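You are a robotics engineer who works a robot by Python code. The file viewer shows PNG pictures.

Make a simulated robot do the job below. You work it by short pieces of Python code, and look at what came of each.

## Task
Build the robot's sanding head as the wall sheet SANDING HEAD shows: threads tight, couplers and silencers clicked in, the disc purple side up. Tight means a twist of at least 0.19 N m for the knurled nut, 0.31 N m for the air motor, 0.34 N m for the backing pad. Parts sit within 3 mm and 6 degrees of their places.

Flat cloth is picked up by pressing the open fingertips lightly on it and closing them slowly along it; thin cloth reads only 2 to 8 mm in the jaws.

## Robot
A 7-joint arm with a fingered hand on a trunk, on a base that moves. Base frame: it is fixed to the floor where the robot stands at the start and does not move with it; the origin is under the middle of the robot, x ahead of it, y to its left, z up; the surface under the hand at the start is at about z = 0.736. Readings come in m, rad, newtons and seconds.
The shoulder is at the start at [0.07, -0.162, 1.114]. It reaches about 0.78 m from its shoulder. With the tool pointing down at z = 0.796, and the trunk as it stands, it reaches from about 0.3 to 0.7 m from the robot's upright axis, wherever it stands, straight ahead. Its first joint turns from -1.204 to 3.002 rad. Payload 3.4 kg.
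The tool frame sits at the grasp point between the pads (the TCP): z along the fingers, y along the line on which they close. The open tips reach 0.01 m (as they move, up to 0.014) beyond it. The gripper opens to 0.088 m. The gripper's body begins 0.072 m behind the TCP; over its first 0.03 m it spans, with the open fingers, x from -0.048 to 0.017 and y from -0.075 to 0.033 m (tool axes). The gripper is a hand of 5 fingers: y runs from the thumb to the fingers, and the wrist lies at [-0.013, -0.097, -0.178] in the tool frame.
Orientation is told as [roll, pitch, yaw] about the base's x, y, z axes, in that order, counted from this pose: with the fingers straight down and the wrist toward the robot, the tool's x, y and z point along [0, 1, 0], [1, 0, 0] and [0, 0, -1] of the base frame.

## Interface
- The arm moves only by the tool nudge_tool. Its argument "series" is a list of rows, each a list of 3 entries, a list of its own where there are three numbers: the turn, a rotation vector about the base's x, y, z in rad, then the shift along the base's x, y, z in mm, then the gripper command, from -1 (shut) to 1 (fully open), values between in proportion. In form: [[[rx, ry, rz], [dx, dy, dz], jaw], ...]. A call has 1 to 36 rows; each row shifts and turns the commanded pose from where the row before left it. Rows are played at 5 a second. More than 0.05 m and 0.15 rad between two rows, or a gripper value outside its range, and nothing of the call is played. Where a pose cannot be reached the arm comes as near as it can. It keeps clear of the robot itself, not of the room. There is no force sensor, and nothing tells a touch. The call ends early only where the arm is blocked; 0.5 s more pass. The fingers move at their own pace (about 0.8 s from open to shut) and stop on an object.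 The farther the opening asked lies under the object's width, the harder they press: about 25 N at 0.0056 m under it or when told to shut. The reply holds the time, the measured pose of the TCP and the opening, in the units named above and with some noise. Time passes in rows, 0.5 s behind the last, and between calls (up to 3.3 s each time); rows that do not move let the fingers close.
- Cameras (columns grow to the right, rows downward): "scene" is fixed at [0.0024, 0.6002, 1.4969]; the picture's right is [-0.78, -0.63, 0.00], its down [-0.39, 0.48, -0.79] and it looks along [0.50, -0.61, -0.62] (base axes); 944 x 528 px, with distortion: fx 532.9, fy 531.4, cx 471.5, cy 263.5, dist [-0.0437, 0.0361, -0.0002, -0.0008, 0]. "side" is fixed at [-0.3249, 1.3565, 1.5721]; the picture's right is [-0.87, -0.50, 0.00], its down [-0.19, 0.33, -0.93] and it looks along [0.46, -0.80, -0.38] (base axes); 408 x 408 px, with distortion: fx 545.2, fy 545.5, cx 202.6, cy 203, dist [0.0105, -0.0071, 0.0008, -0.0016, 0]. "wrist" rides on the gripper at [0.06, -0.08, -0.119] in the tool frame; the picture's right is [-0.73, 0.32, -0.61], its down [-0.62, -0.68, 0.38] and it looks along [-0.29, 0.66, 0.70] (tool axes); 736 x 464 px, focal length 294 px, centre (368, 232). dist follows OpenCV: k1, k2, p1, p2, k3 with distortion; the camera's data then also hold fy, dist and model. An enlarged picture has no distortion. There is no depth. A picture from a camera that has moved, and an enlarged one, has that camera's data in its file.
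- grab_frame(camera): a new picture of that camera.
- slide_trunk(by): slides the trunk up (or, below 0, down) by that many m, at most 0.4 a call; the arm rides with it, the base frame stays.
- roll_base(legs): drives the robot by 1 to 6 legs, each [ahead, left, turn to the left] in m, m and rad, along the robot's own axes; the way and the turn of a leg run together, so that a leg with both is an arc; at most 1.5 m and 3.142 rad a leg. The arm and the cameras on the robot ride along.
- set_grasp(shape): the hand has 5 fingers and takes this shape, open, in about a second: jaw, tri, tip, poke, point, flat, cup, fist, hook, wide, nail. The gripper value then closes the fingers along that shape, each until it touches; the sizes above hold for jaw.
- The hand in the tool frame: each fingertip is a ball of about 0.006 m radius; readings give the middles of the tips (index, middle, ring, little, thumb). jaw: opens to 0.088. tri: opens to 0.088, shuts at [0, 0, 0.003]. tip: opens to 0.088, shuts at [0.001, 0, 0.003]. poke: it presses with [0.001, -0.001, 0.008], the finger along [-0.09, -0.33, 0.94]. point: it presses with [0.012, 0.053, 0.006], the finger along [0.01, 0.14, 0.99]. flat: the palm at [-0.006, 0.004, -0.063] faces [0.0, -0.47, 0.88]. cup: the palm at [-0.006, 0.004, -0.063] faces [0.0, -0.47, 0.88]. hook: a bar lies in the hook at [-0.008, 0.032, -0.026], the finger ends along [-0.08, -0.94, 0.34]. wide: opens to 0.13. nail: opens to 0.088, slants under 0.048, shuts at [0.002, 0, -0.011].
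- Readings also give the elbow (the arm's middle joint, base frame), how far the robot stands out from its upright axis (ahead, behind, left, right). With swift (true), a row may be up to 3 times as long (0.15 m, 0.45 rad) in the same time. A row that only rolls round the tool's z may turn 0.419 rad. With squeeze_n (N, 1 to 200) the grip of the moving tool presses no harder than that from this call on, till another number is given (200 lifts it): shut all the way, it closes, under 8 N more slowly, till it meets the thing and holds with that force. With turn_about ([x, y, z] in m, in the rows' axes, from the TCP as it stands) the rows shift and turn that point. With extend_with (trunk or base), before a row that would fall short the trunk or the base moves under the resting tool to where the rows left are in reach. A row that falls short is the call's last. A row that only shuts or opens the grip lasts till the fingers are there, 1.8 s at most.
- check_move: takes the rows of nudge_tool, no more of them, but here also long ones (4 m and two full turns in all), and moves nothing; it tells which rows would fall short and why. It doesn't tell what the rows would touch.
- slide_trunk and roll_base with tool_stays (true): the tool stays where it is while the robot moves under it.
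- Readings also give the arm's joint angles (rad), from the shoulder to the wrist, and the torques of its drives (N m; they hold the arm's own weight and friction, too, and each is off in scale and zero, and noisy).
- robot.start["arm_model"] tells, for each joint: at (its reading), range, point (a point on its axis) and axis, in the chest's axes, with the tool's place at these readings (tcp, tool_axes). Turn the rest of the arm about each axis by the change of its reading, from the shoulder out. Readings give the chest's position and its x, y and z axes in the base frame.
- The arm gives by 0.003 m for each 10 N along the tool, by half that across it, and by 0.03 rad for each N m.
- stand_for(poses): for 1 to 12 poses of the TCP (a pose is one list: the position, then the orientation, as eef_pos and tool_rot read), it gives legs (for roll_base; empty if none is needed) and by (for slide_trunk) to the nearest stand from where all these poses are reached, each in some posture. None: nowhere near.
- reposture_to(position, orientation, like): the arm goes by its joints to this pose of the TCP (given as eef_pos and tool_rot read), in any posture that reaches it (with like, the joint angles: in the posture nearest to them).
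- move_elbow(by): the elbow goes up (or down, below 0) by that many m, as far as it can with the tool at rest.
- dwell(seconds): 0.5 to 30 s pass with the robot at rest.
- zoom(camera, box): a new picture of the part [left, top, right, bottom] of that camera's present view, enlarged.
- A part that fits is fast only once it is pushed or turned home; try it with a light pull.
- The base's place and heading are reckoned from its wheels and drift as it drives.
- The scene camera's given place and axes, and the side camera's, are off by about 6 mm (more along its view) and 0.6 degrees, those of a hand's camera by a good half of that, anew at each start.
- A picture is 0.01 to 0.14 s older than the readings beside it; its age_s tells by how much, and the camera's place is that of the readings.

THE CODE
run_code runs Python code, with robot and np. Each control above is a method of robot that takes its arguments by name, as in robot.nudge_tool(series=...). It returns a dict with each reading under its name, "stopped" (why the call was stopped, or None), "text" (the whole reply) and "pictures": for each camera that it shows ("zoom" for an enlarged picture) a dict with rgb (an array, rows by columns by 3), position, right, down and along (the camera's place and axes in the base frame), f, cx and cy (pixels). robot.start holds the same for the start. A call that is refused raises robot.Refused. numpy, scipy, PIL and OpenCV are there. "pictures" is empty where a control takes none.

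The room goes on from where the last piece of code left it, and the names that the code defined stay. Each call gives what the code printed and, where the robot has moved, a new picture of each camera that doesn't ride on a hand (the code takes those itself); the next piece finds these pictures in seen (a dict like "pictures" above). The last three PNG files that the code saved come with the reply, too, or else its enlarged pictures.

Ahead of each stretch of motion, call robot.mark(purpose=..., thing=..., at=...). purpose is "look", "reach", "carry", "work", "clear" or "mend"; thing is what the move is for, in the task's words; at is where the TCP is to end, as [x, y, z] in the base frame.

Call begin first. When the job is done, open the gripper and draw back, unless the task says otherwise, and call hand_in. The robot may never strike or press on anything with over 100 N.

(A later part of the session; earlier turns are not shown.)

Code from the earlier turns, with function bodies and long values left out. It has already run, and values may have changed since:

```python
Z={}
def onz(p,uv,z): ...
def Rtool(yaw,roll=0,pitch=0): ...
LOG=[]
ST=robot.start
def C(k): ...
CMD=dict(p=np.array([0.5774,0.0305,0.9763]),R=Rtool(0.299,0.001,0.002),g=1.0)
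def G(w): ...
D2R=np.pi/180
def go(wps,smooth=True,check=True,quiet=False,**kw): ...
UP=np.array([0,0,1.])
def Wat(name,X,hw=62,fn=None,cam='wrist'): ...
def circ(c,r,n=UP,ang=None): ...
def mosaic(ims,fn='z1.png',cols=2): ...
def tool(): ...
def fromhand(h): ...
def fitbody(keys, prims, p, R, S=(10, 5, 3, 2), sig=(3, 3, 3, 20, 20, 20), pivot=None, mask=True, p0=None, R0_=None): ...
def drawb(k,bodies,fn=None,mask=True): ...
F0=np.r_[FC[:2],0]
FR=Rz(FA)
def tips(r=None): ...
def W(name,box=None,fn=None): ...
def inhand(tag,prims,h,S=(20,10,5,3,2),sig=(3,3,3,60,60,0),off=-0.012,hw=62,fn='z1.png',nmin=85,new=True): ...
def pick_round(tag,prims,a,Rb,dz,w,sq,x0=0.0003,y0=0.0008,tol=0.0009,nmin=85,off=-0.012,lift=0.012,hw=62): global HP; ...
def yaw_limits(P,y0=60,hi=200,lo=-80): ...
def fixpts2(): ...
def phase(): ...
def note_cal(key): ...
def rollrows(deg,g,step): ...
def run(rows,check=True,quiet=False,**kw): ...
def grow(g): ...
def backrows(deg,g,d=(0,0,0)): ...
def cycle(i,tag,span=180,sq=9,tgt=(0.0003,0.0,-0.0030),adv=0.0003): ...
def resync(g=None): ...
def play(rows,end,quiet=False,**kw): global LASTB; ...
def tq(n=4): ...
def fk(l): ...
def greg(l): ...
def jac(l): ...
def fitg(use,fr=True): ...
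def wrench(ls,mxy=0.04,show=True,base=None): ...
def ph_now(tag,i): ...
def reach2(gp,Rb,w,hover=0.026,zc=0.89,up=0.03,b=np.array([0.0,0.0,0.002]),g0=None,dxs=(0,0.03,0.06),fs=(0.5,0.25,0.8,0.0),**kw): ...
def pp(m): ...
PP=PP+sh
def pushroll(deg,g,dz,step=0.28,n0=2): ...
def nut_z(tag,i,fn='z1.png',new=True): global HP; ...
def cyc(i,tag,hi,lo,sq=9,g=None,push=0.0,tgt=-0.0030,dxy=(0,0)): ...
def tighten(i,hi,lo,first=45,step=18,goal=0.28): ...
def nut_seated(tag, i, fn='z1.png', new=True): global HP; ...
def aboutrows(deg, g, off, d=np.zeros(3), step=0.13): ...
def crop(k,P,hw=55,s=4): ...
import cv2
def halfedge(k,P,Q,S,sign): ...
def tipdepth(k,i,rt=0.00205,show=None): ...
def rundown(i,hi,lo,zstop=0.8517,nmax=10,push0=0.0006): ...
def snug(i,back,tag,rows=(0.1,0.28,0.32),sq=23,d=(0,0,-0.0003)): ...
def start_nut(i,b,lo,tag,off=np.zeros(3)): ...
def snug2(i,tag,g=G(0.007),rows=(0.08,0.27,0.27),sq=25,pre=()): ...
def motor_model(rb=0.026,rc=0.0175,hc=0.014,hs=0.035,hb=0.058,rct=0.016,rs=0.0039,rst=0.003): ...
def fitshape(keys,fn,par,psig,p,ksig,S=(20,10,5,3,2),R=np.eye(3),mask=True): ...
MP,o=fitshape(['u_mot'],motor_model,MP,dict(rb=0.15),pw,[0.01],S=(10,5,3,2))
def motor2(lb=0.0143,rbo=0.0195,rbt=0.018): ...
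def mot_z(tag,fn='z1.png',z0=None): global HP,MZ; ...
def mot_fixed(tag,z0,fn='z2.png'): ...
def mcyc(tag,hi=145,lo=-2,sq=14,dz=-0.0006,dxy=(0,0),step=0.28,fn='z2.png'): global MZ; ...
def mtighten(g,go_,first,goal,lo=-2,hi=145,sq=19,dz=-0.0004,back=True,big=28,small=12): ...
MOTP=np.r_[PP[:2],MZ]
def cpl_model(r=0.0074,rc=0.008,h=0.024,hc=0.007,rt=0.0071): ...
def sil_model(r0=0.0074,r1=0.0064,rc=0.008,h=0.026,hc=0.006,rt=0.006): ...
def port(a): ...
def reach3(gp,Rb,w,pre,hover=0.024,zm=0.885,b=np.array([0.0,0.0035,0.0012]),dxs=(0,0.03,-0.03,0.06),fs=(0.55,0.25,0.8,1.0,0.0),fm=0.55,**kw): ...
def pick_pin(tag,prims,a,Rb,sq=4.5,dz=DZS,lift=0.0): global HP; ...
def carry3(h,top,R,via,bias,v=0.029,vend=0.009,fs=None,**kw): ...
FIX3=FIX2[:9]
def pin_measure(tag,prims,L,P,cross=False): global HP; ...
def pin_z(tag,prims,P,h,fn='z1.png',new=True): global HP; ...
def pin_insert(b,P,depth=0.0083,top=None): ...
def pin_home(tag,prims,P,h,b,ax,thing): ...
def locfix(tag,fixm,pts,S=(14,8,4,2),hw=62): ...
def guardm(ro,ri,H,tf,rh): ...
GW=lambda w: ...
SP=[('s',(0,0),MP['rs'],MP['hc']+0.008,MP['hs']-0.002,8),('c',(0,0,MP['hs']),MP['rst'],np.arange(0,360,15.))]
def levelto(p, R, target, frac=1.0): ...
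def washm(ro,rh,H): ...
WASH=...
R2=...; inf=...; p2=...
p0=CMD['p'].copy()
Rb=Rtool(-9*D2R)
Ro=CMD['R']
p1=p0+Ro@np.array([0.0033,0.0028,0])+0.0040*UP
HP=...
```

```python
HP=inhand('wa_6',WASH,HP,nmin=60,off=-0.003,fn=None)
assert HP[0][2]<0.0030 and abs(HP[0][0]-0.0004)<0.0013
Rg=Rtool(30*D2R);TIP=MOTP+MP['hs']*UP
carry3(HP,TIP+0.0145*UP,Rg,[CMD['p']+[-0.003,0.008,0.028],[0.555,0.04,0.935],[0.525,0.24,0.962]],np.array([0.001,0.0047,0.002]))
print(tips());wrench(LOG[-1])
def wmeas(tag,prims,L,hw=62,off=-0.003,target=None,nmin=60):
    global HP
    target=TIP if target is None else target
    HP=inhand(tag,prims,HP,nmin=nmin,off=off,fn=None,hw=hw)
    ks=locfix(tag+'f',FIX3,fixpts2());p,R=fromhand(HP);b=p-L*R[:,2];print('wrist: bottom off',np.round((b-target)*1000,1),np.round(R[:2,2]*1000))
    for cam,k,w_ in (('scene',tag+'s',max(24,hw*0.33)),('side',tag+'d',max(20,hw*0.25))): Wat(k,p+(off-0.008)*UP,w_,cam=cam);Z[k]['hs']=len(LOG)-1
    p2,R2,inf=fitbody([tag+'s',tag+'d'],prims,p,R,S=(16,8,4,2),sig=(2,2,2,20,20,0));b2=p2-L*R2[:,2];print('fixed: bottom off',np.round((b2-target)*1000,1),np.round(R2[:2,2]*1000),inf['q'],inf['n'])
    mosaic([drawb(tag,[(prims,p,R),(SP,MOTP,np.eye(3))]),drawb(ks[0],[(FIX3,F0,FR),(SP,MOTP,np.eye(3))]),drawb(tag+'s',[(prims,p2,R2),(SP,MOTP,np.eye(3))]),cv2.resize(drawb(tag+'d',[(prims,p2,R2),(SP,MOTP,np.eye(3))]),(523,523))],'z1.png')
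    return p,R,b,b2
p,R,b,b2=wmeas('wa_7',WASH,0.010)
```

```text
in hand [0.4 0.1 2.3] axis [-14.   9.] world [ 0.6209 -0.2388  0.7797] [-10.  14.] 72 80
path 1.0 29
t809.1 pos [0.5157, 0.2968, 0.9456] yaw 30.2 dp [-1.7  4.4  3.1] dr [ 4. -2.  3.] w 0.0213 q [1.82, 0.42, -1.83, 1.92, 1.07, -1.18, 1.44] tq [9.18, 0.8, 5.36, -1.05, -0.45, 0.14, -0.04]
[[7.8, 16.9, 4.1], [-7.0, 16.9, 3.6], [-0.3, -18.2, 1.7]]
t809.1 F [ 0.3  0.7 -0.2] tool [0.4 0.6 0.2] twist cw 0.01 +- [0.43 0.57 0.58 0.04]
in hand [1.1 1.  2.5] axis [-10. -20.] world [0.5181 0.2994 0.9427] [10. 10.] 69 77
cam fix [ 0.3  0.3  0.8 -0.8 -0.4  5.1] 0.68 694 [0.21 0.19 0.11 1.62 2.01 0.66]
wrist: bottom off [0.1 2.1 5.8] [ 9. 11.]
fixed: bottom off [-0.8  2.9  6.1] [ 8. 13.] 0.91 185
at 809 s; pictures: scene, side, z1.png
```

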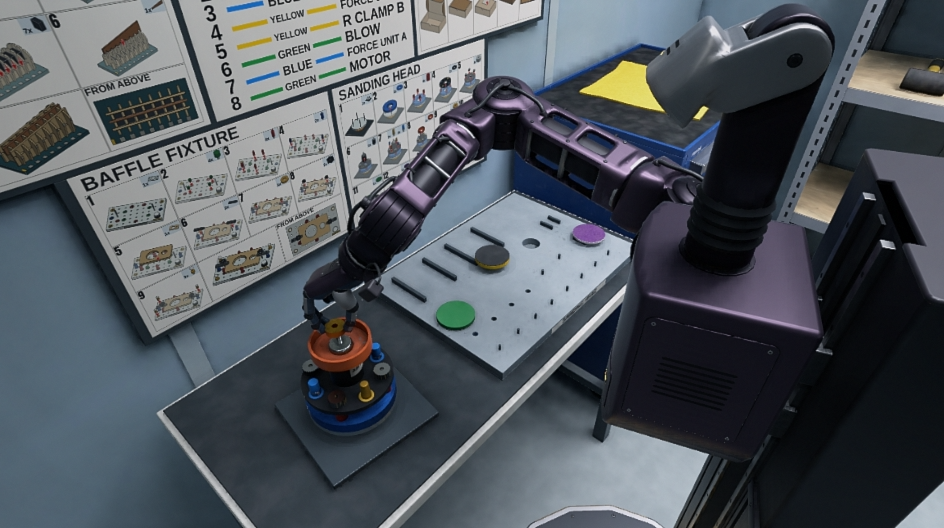

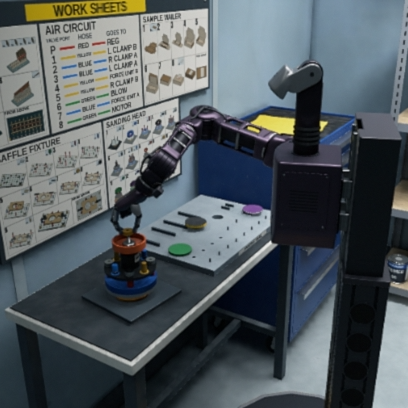

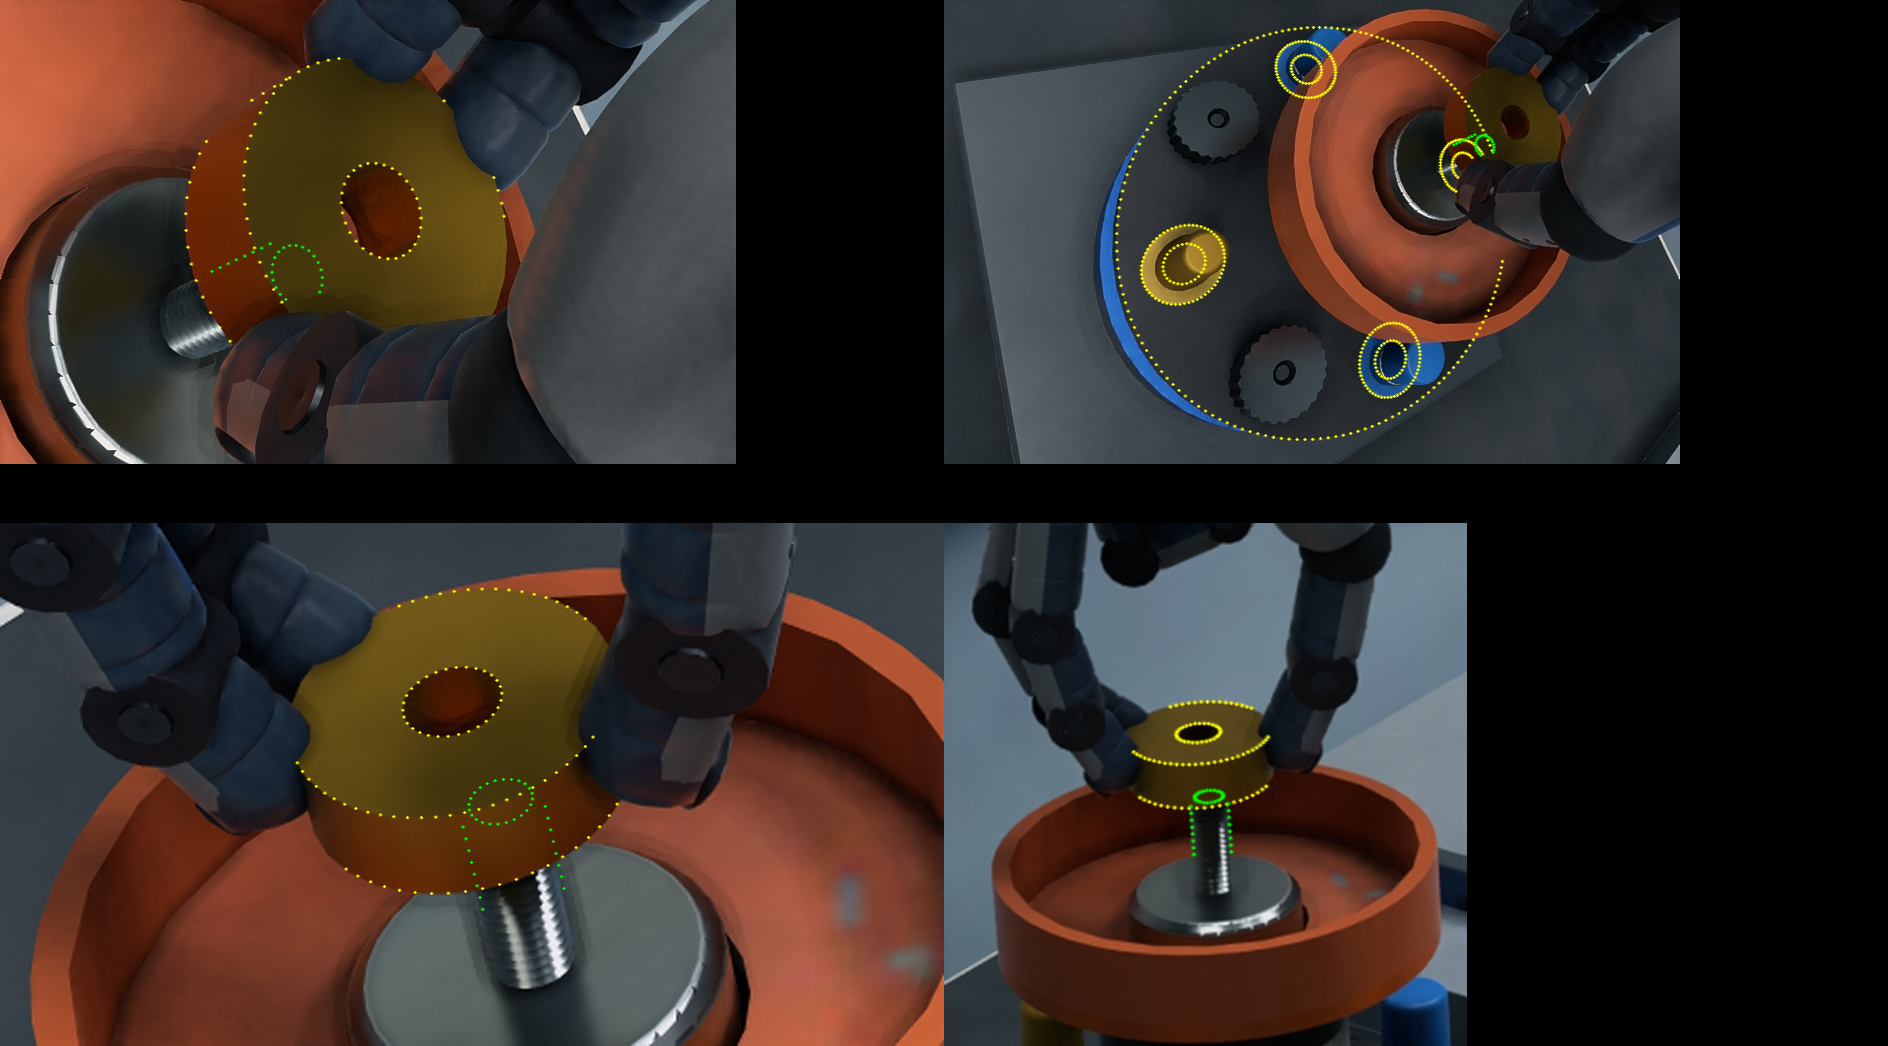

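```python
p1,R1=levelto(p,R,TIP+0.0115*UP+np.array([0.0001,0,0]))
go([dict(p=p1,R=R1,n=1),dict(p=p1,n=1),dict(p=p1-0.0075*UP,v=0.003)],smooth=False);w=wrench(LOG[-1])
p,R,b,b2=wmeas('wa_8',WASH,0.010)
if w[2]>-2.5 and b[2]-TIP[2]<-0.004:
    dz=b[2]-(MOTP[2]+MP['hc'])+0.0008
    go([dict(p=CMD['p']+np.r_[-(p-TIP)[:2]*0.6,-dz],v=0.005)]);w=wrench(LOG[-1])
    p,R,b,b2=wmeas('wa_9',WASH,0.010,target=MOTP+MP['hc']*UP)
```

```text
t810.3 pos [0.5153, 0.2944, 0.9337] yaw 30.2 dp [-2.   4.3  3. ] dr [-1.  4.  3.] w 0.0216 q [1.79, 0.43, -1.85, 1.94, 1.02, -1.18, 1.46] tq [9.07, -0.45, 5.39, -1.23, -0.43, 0.1, -0.04]
t810.3 F [ 0.4  0.8 -0.3] tool [0.5 0.7 0.3] twist cw 0.02 +- [0.43 0.58 0.6  0.04]
in hand [1.3 1.  2.3] axis [ -3. -20.] world [0.5175 0.297  0.9316] [ 8. -0.] 74 77
cam fix [ 0.3  0.   0.1  0.2 -0.4  3.4] 0.67 658 [0.2  0.17 0.09 1.53 2.16 0.69]
wrist: bottom off [-0.6 -0.4 -6. ] [ 8. -0.]
fixed: bottom off [-1.   0.1 -6. ] [2. 8.] 0.95 182
t811.5 pos [0.5169, 0.2953, 0.918] yaw 30.1 dp [-0.8  5.   3.3] dr [1. 0. 2.] w 0.0222 q [1.76, 0.42, -1.86, 1.93, 0.98, -1.17, 1.48] tq [8.12, -1.26, 4.36, -0.96, -0.18, 0.29, -0.06]
t811.5 F [ 0.5  1.9 -3.9] tool [1.4 1.3 3.9] twist cw -0.02 +- [0.44 0.59 0.61 0.04]
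in hand [0.9 1.  1.9] axis [ -4. -18.] world [0.5179 0.298  0.9174] [ 3. -4.] 66 77
cam fix [ 0.9 -0.4 -0.7 -2.   0.8  5.4] 0.67 609 [0.14 0.14 0.1  1.52 1.89 0.66]
wrist: bottom off [0.4 0.2 0.2] [ 4. -2.]
fixed: bottom off [-0.2  0.9  0.2] [-0.  9.] 0.87 180
at 812 s; pictures: scene, side, z1.png
```

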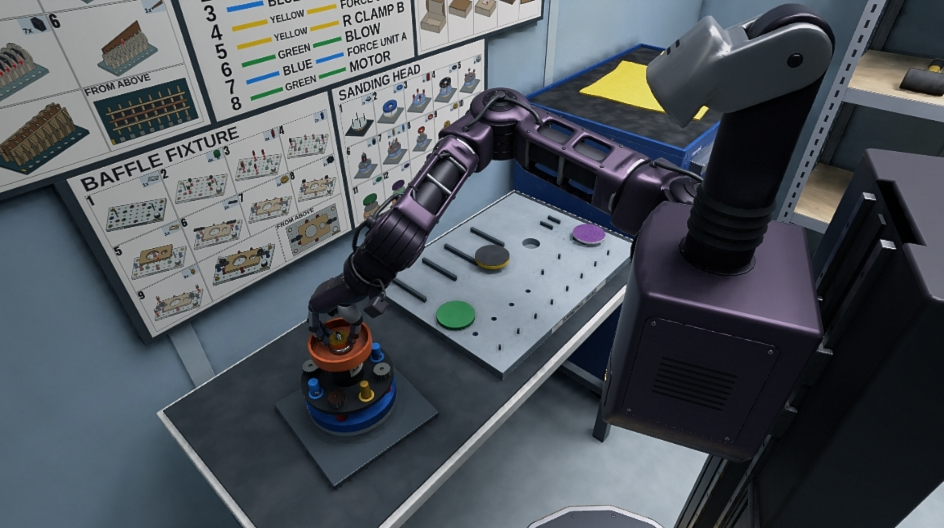

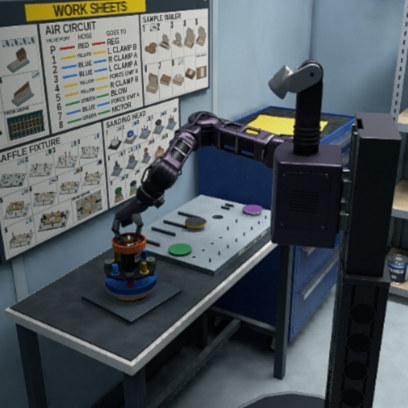

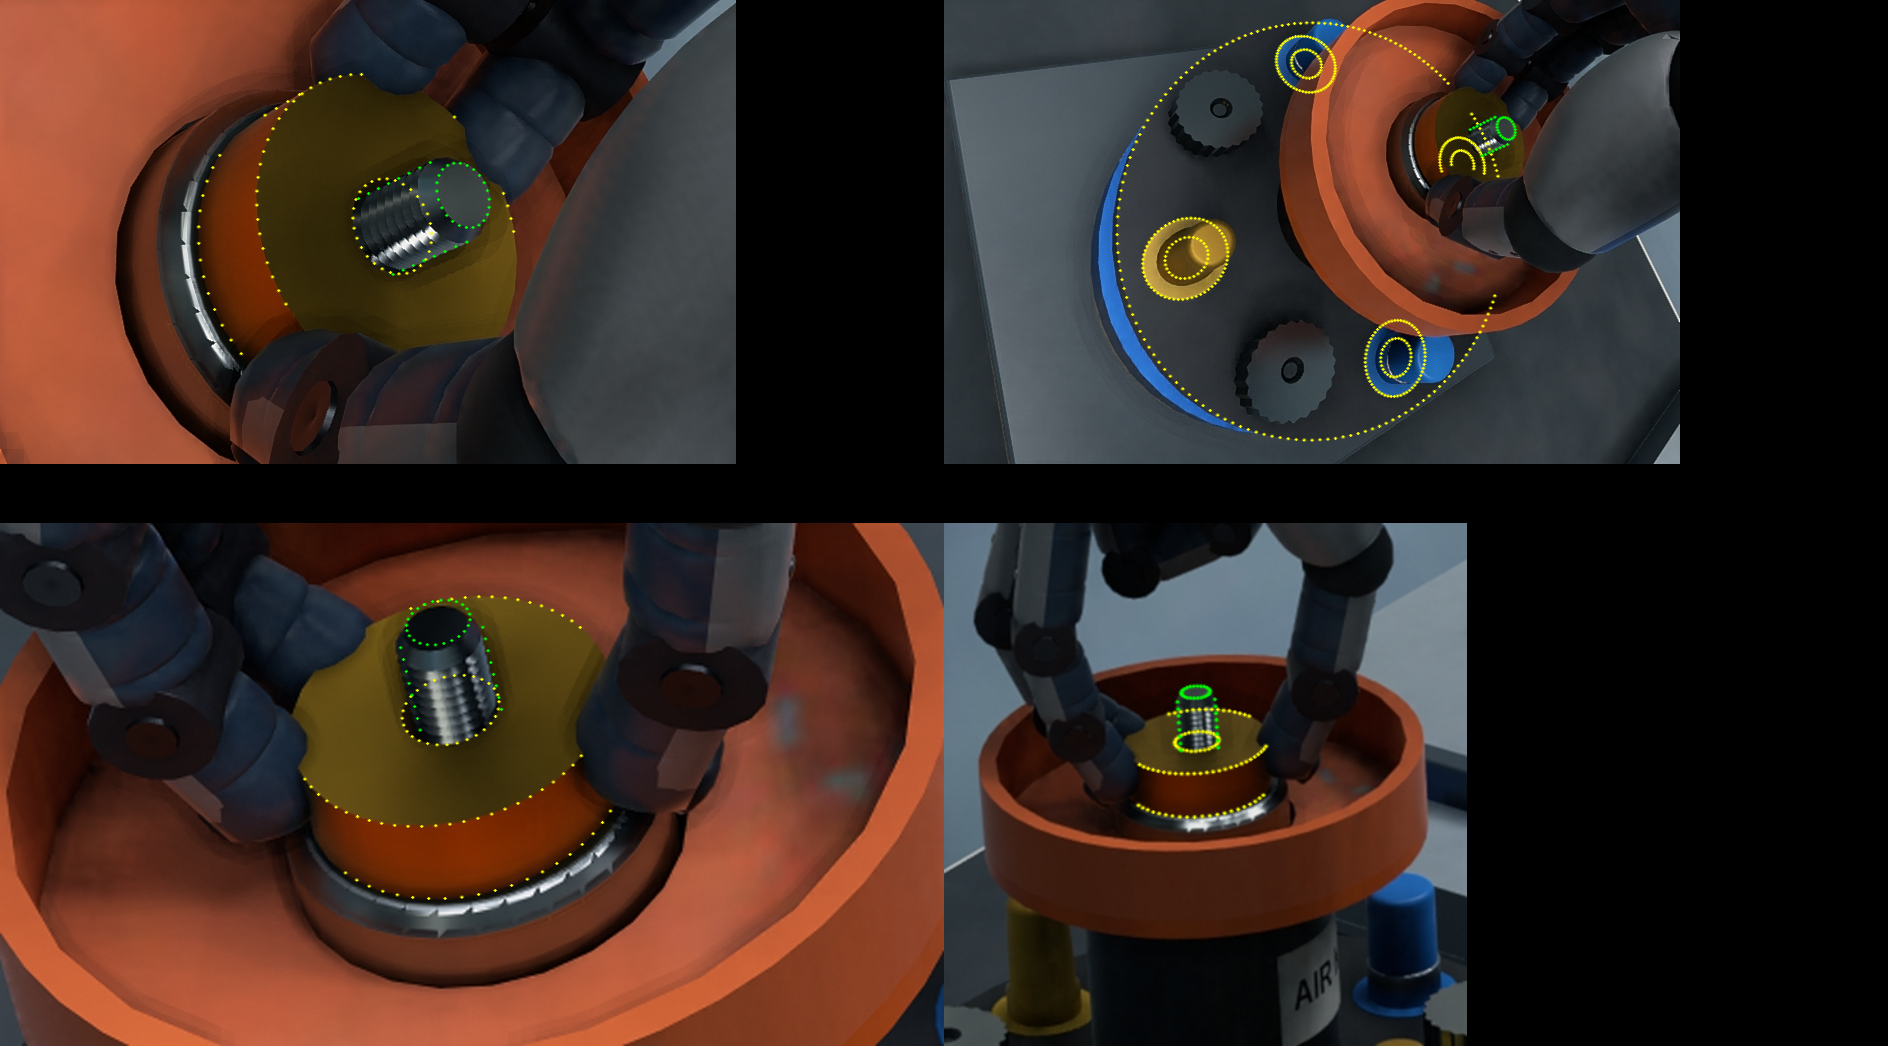

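```python
def discm(ro,t):
    return [('c',(0,0,0),ro,np.arange(0,360,4.)),('n',(0,0,-t),ro,np.arange(-70,71,4.))]
SPEC={'pad':(np.array([0.566,-0.149,0.779]),0.009,['pad_c','u_pad']),'grn':(np.array([0.519,0.031,0.7637]),0.009,[]),'dsc':(np.array([0.447,-0.368,0.770]),0.0045,['disc_a'])}
ims=[];DF={}
for nm,(P,t,kk) in SPEC.items():
    Wat(nm+'_s',P-0.004*UP,30,cam='scene');Wat(nm+'_e',P-0.004*UP,18,cam='side')
    ks=[nm+'_s',nm+'_e']+kk
    o,ft=fitshape(ks,discm,dict(ro=0.038,t=t),dict(ro=1,t=2),P,[1.0]*len(ks),S=(24,12,6,3,2));DF[nm]=(o,ft)
    print(nm,[np.round(f[1],4) for f in ft])
    ims+=[drawb(ks[0],[(ft[0][0],ft[0][1],np.eye(3))]),cv2.resize(drawb(ks[1],[(ft[1][0],ft[1][1],np.eye(3))]),(523,523))]
mosaic(ims,'z1.png')
mosaic([cv2.resize((255*(Z[k]['rgb']/255.)**0.5).astype(np.uint8),(816,816),interpolation=cv2.INTER_CUBIC) for k in ('pad_e','dsc_e')],'z2.png')
```

```text
{'ro': np.float64(38.44), 't': np.float64(8.75)} p [ 0.5675 -0.1486  0.7793] off [-0.5 -0.8  0.6 -0.7 -0.2 -0.   0.5  0.  -0.5  0.8  1.  -0.1] q 0.83
pad [array([ 0.567 , -0.1494,  0.7799]), array([ 0.5668, -0.1489,  0.7793]), array([ 0.568 , -0.1486,  0.7788]), array([ 0.5683, -0.1477,  0.7792])]
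{'ro': np.float64(38.22), 't': np.float64(7.81)} p [0.521  0.0309 0.7643] off [ 0.1 -0.   0.  -0.   0.   0. ] q 0.98
grn [array([0.5211, 0.0308, 0.7643]), array([0.521 , 0.0309, 0.7643])]
{'ro': np.float64(37.85), 't': np.float64(5.41)} p [ 0.4472 -0.3687  0.7708] off [-0.4  0.1 -0.2 -0.5 -0.  -0.6  0.9 -0.1  0.8] q 0.94
dsc [array([ 0.4468, -0.3686,  0.7706]), array([ 0.4467, -0.3687,  0.7702]), array([ 0.448 , -0.3688,  0.7716])]
at 812 s; pictures: z1.png, z2.png
```

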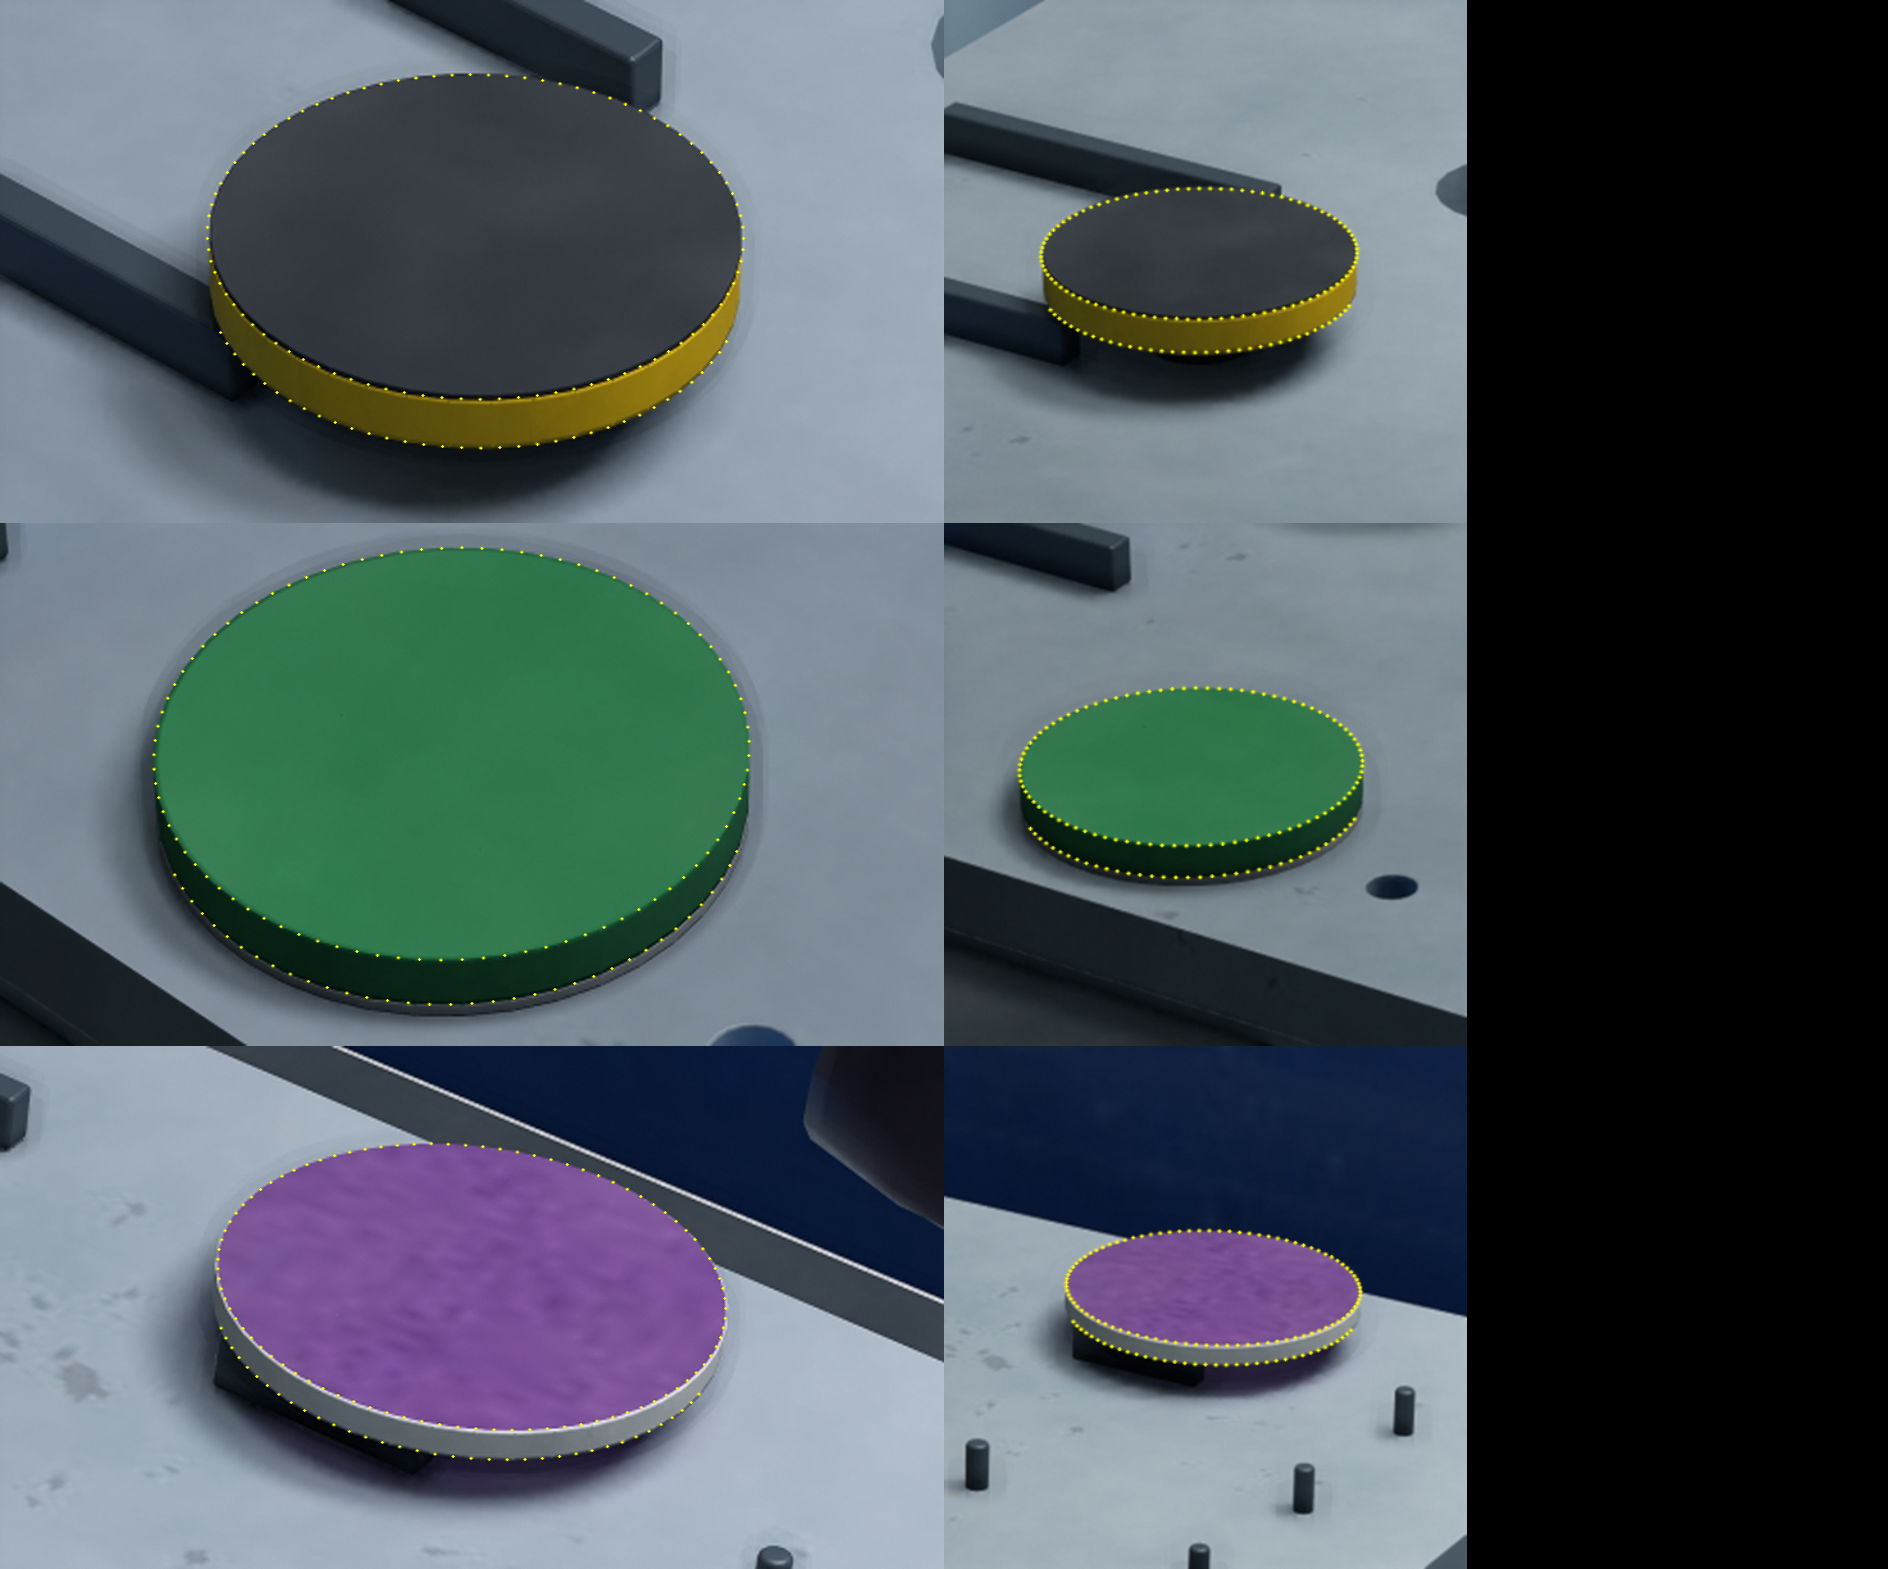

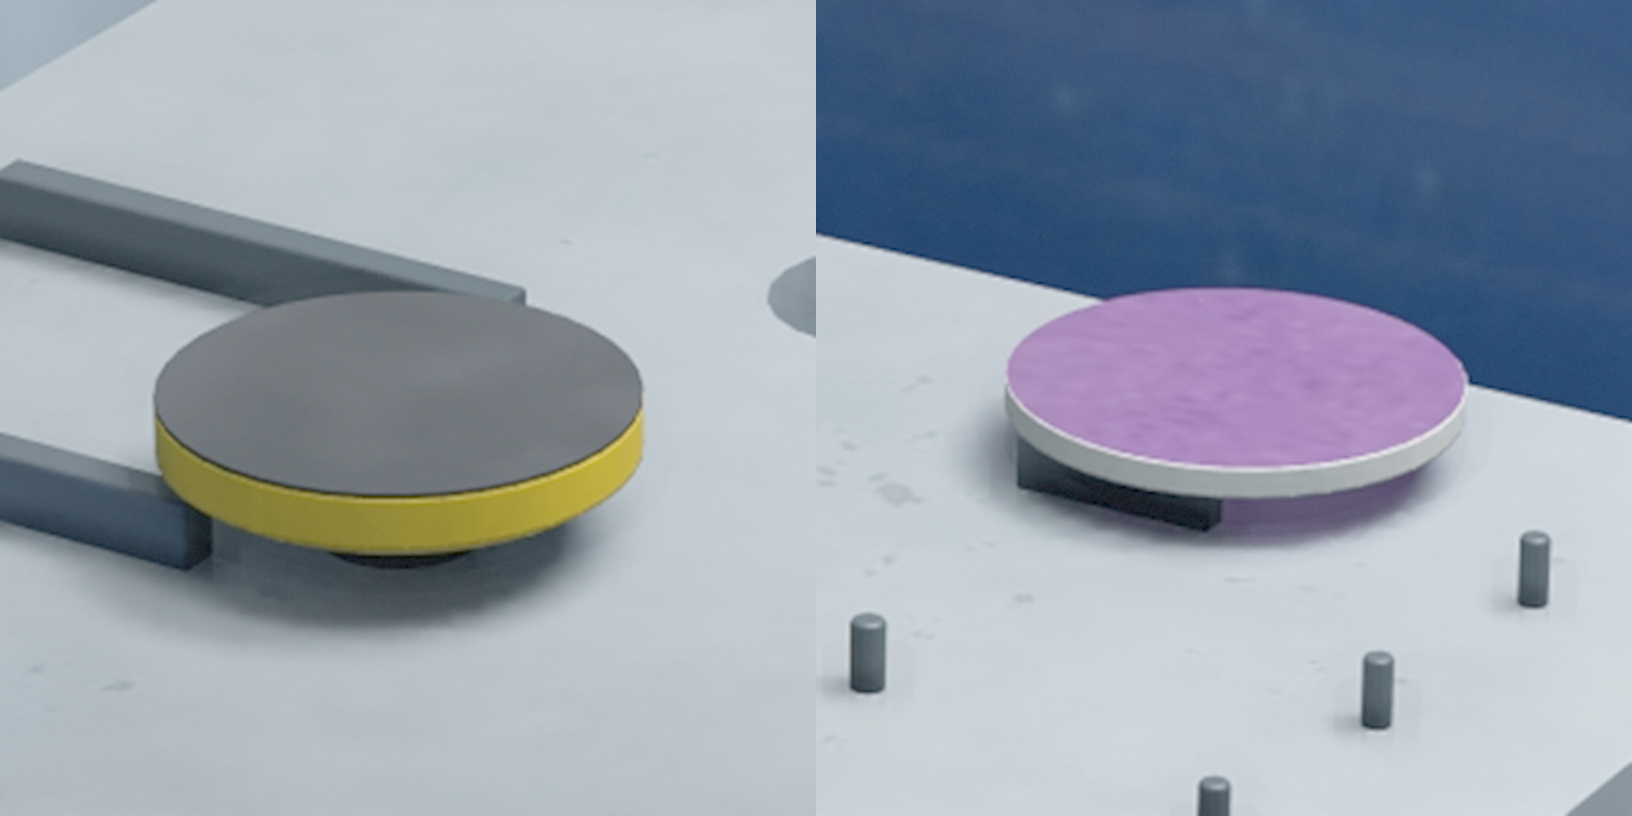

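```python
print(ST["joints allow a turn about the tool's z of"])
print(yaw_limits(np.r_[PP[:2],0.942]))
```

```text
[1.745, -2.094]
[(np.int64(150), 'row 14: joint 5, 6 at its end (1 is at the shoulder)'), (np.int64(-60), 'row 17: joint 3, 6 at its end (1 is at the shoulder)')]
at 812 s; pictures: scene, side
```

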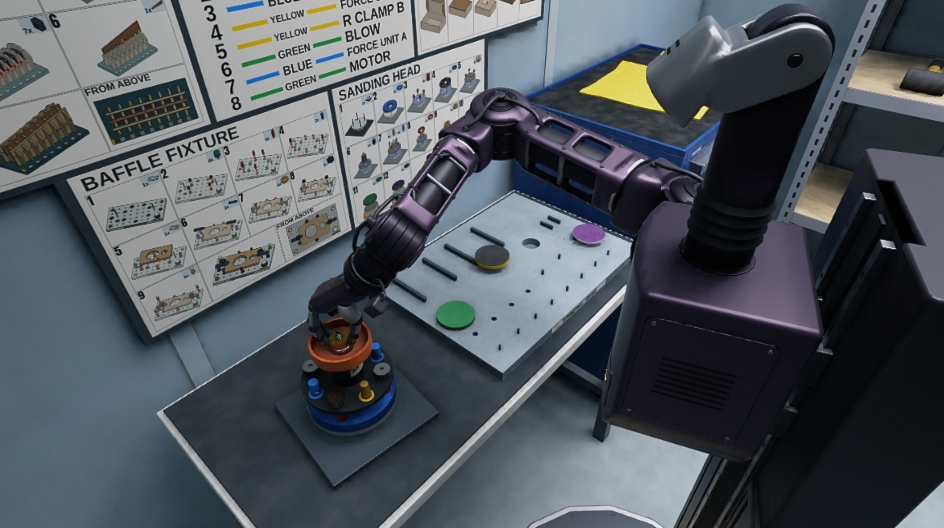

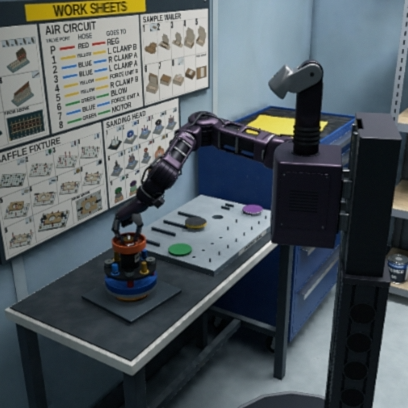

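```python
c=C('pad_s')
print('rail',np.round(onz(c,np.array([10,195.]),0.765),4),np.round(onz(c,np.array([200,298.]),0.765),4),np.round(onz(c,np.array([236,400.]),0.755),4))
PAD=[('c',(0,0,0),0.038,np.arange(0,360,4.)),('n',(0,0,-0.0095),0.038,np.arange(-66,67,4.))]
PA=np.array([0.5672,-0.1488,0.7793]);Rb=Rtool(-12*D2R)
p0=CMD['p'].copy()
robot.mark(purpose='clear',thing='brass washer',at=[float(v) for v in p0+[0,0,0.035]])
go([dict(p=p0+0.001*UP,g=G(0.034),n=2),dict(p=p0+0.034*UP,R=Rtool(30*D2R),v=0.018)],smooth=False)
robot.mark(purpose='reach',thing='backing pad',at=[float(v) for v in PA])
reach3(PA-0.002*UP,Rb,0.087,[dict(p=p0+[0.004,-0.045,0.04])],hover=0.024,zm=0.895,b=np.array([-0.0012,0.004,0.002]))
W('pa_w',None,'z2.png')
Wat('pa_h',circ(PA,0.042),62)
o,ft=fitshape(['pa_h'],discm,dict(ro=0.038,t=0.0095),dict(ro=0.1,t=1),PA,[0.1],S=(24,12,6,3,2))
a=ft[0][1];drawb('pa_h',[(ft[0][0],a,np.eye(3))],'z1.png')
tp,tR=tool();print('pad in tool',np.round(tR.T@(a-tp)*1000,1),tips())
```

```text
rail [ 0.6381 -0.1303  0.765 ] [ 0.6006 -0.1281  0.765 ] [ 0.5895 -0.1225  0.755 ]
t813.4 pos [0.5179, 0.2945, 0.9518] yaw 30.2 dp [0.2 4.2 3.1] dr [-1. -5.  3.] w 0.0347 q [1.83, 0.43, -1.83, 1.93, 1.08, -1.19, 1.43] tq [9.3, 0.72, 5.42, -1.42, -0.32, 0.04, -0.08]
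path (0, 0.55) 16 rows
t817.1 pos [0.566, -0.1477, 0.8005] yaw -11.9 dp [-2.4  5.1  1.2] dr [-5. -2.  2.] w 0.0881 q [1.58, 1.5, -2.08, 1.96, 0.63, -0.88, 1.43] tq [4.42, -0.55, 4.89, 0.26, -0.32, -0.03, -0.03]
{'ro': np.float64(38.0), 't': np.float64(8.68)} p [ 0.5677 -0.1485  0.7802] off [0. 0. 0.] q 0.95
pad in tool [-0.8  0.2 20.4] [[7.4, 49.7, 2.2], [-7.5, 49.3, 4.1], [0.2, -49.6, 1.3]]
at 817 s; pictures: scene, side, z2.png, z1.png
```

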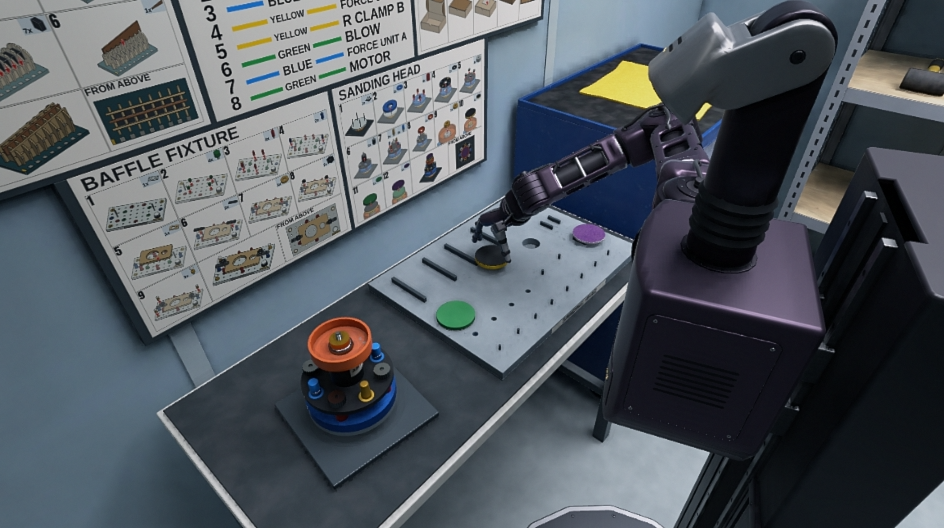

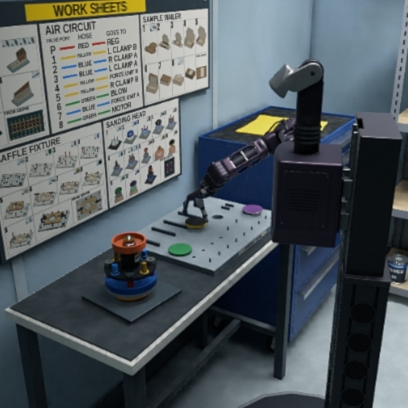

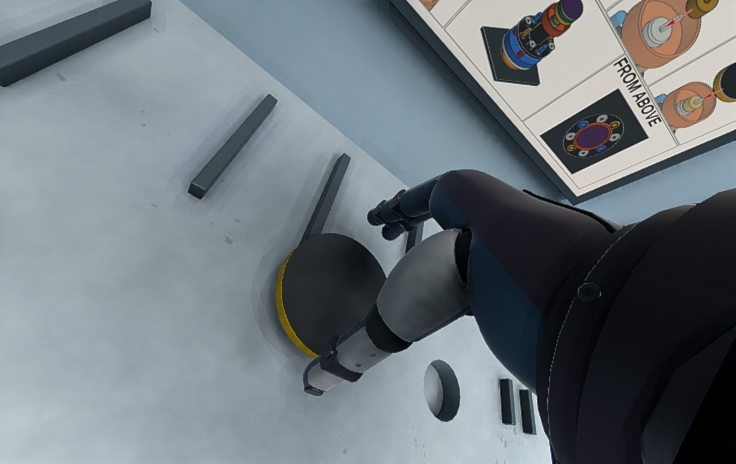

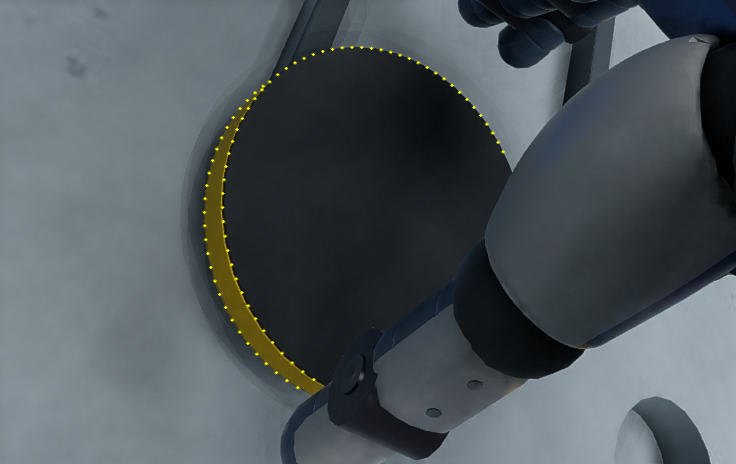

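```python
PAD=[('c',(0,0,0),0.038,np.arange(0,360,3.)),('n',(0,0,-0.0087),0.038,np.arange(-66,67,3.))]
robot.mark(purpose='reach',thing='backing pad',at=[float(v) for v in a-0.001*UP])
pick_round('pa_',PAD,a,Rb,0.0010,0.061,10,x0=0.0003,y0=0.0003,tol=0.0013,nmin=50,off=-0.003,lift=0.0,hw=125);wrench(LOG[-1])
p,R=fromhand(HP);drawb('pa_1',[(PAD,p,R)],'z2.png')
if abs(HP[0][0])<0.002 and 0.066<ST['width']<0.076:
    robot.mark(purpose='carry',thing='backing pad',at=[float(v) for v in np.r_[PP[:2],0.948]])
    go([dict(p=CMD['p']+0.016*UP,v=0.008)]);wrench(LOG[-1]);print(tips())
    HP=inhand('pa_2',PAD,HP,nmin=50,off=-0.003,hw=125)
Wat('pa_e',fromhand(HP)[0]-0.01*UP,20,'z3.png',cam='side');
```

```text
in hand [-0.1 -0.5  0.5] axis [-5.  5.] world [ 0.5675 -0.1489  0.7809] [-4.  1.] 90 104
0.0723 [[5.6, 40.9, 2.7], [-7.7, 42.1, 4.2], [-0.7, -41.5, 3.2]]
in hand [-0.7  0.7  0.8] axis [-6.  7.] world [ 0.5684 -0.1497  0.7808] [-6.  3.] 81 87
t820.0 F [0.1 0.2 0.2] tool [ 0.2  0.1 -0.2] twist cw 0.01 +- [0.9  0.4  1.09 0.04]
t821.0 pos [0.5665, -0.1497, 0.7968] yaw -12.3 dp [-1.7  4.2  2.9] dr [ 2. -3. -1.] w 0.0723 q [1.56, 1.5, -2.07, 1.95, 0.64, -0.87, 1.44] tq [4.85, 0.64, 5.23, 0.04, -0.26, 0.04, -0.09]
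t821.0 F [-1.2 -0.1  2.1] tool [-0.4 -1.2 -2.1] twist cw -0.01 +- [0.87 0.4  1.01 0.04]
[[5.6, 40.9, 2.7], [-7.7, 42.1, 4.2], [-0.7, -41.5, 3.2]]
in hand [-0.7  0.8  1.1] axis [1. 9.] world [ 0.5669 -0.1492  0.7971] [-10.  -5.] 85 87
at 821 s; pictures: scene, side, z2.png, z1.png, z3.png
```

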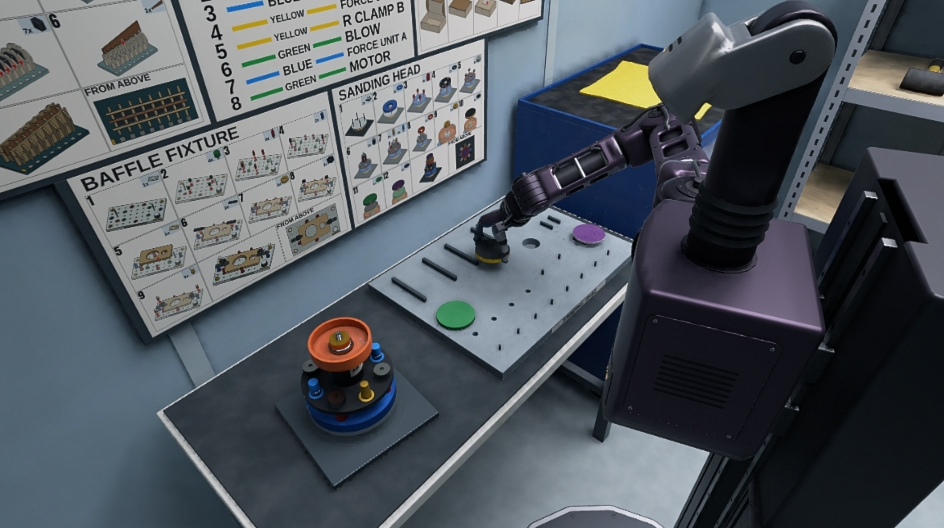

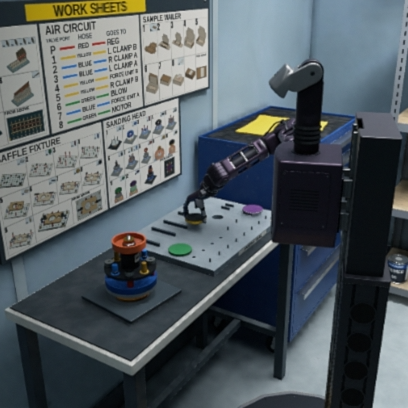

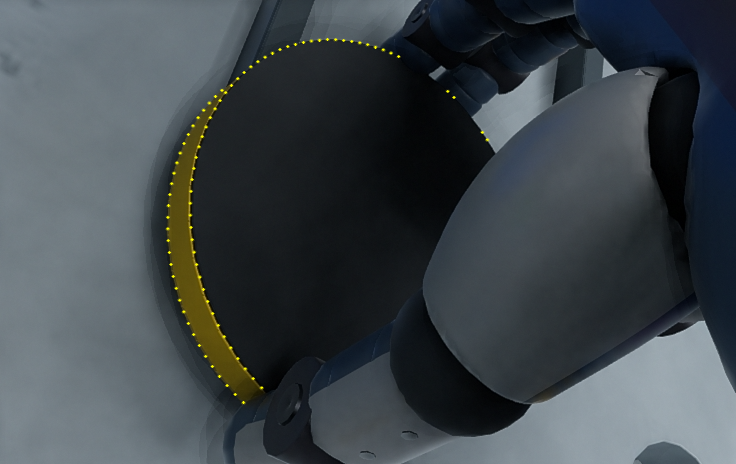

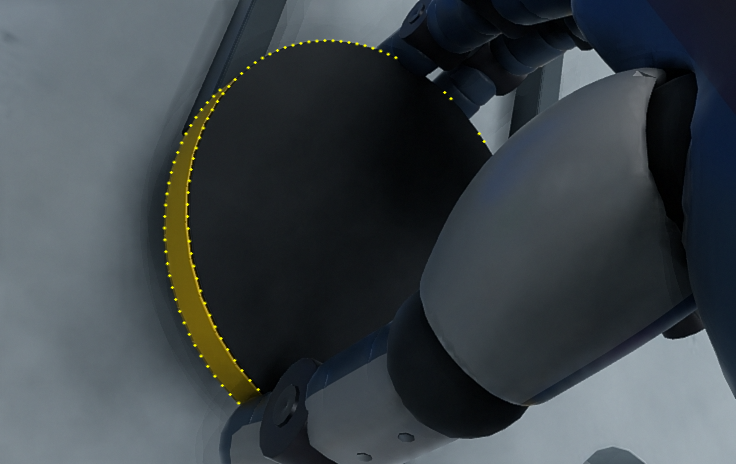

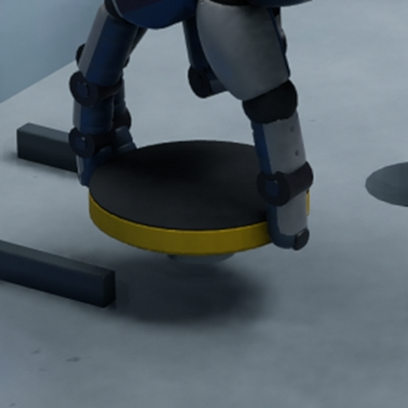

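```python
GPD=CMD['g'];LP=0.0241
Rg=Rtool(135*D2R)
carry3(HP,TIP+(LP+0.0045)*UP,Rg,[CMD['p']+[-0.003,0.008,0.028],[0.545,0.05,0.93],[0.523,0.225,0.972]],np.array([0.001,0.0045,0.002]))
print(tips());wrench(LOG[-1])
p,R,b,b2=wmeas('pa_3',PAD,LP,hw=125,nmin=50)
```

```text
path 1.0 40
t830.5 pos [0.5174, 0.2948, 0.9578] yaw 135.0 dp [0.1 2.9 2.4] dr [ 5.  5. -0.] w 0.0719 q [1.77, 0.32, -1.87, 1.2, 2.48, -1.25, -1.38] tq [10.64, -0.51, 5.2, -1.72, 0.45, -0.02, -0.09]
[[6.3, 40.0, 2.6], [-6.5, 41.4, 4.2], [0.1, -41.8, 3.0]]
t830.5 F [ 0.1 -0.1  1.1] tool [ 0.  -0.1 -1.1] twist cw -0.04 +- [0.39 0.52 0.52 0.04]
in hand [-0.7  0.1  1.3] axis [3. 5.] world [0.5165 0.2958 0.9574] [15. -7.] 71 85
cam fix [ 2.4  1.  -0.7  1.6  1.2  3.3] 0.72 559 [0.23 0.3  0.11 2.59 1.71 0.74]
wrist: bottom off [ 0.2 -0.4  4.9] [17. -9.]
fixed: bottom off [0.2 0.1 5.4] [-7. 14.] 0.76 216
at 831 s; pictures: scene, side, z1.png
```

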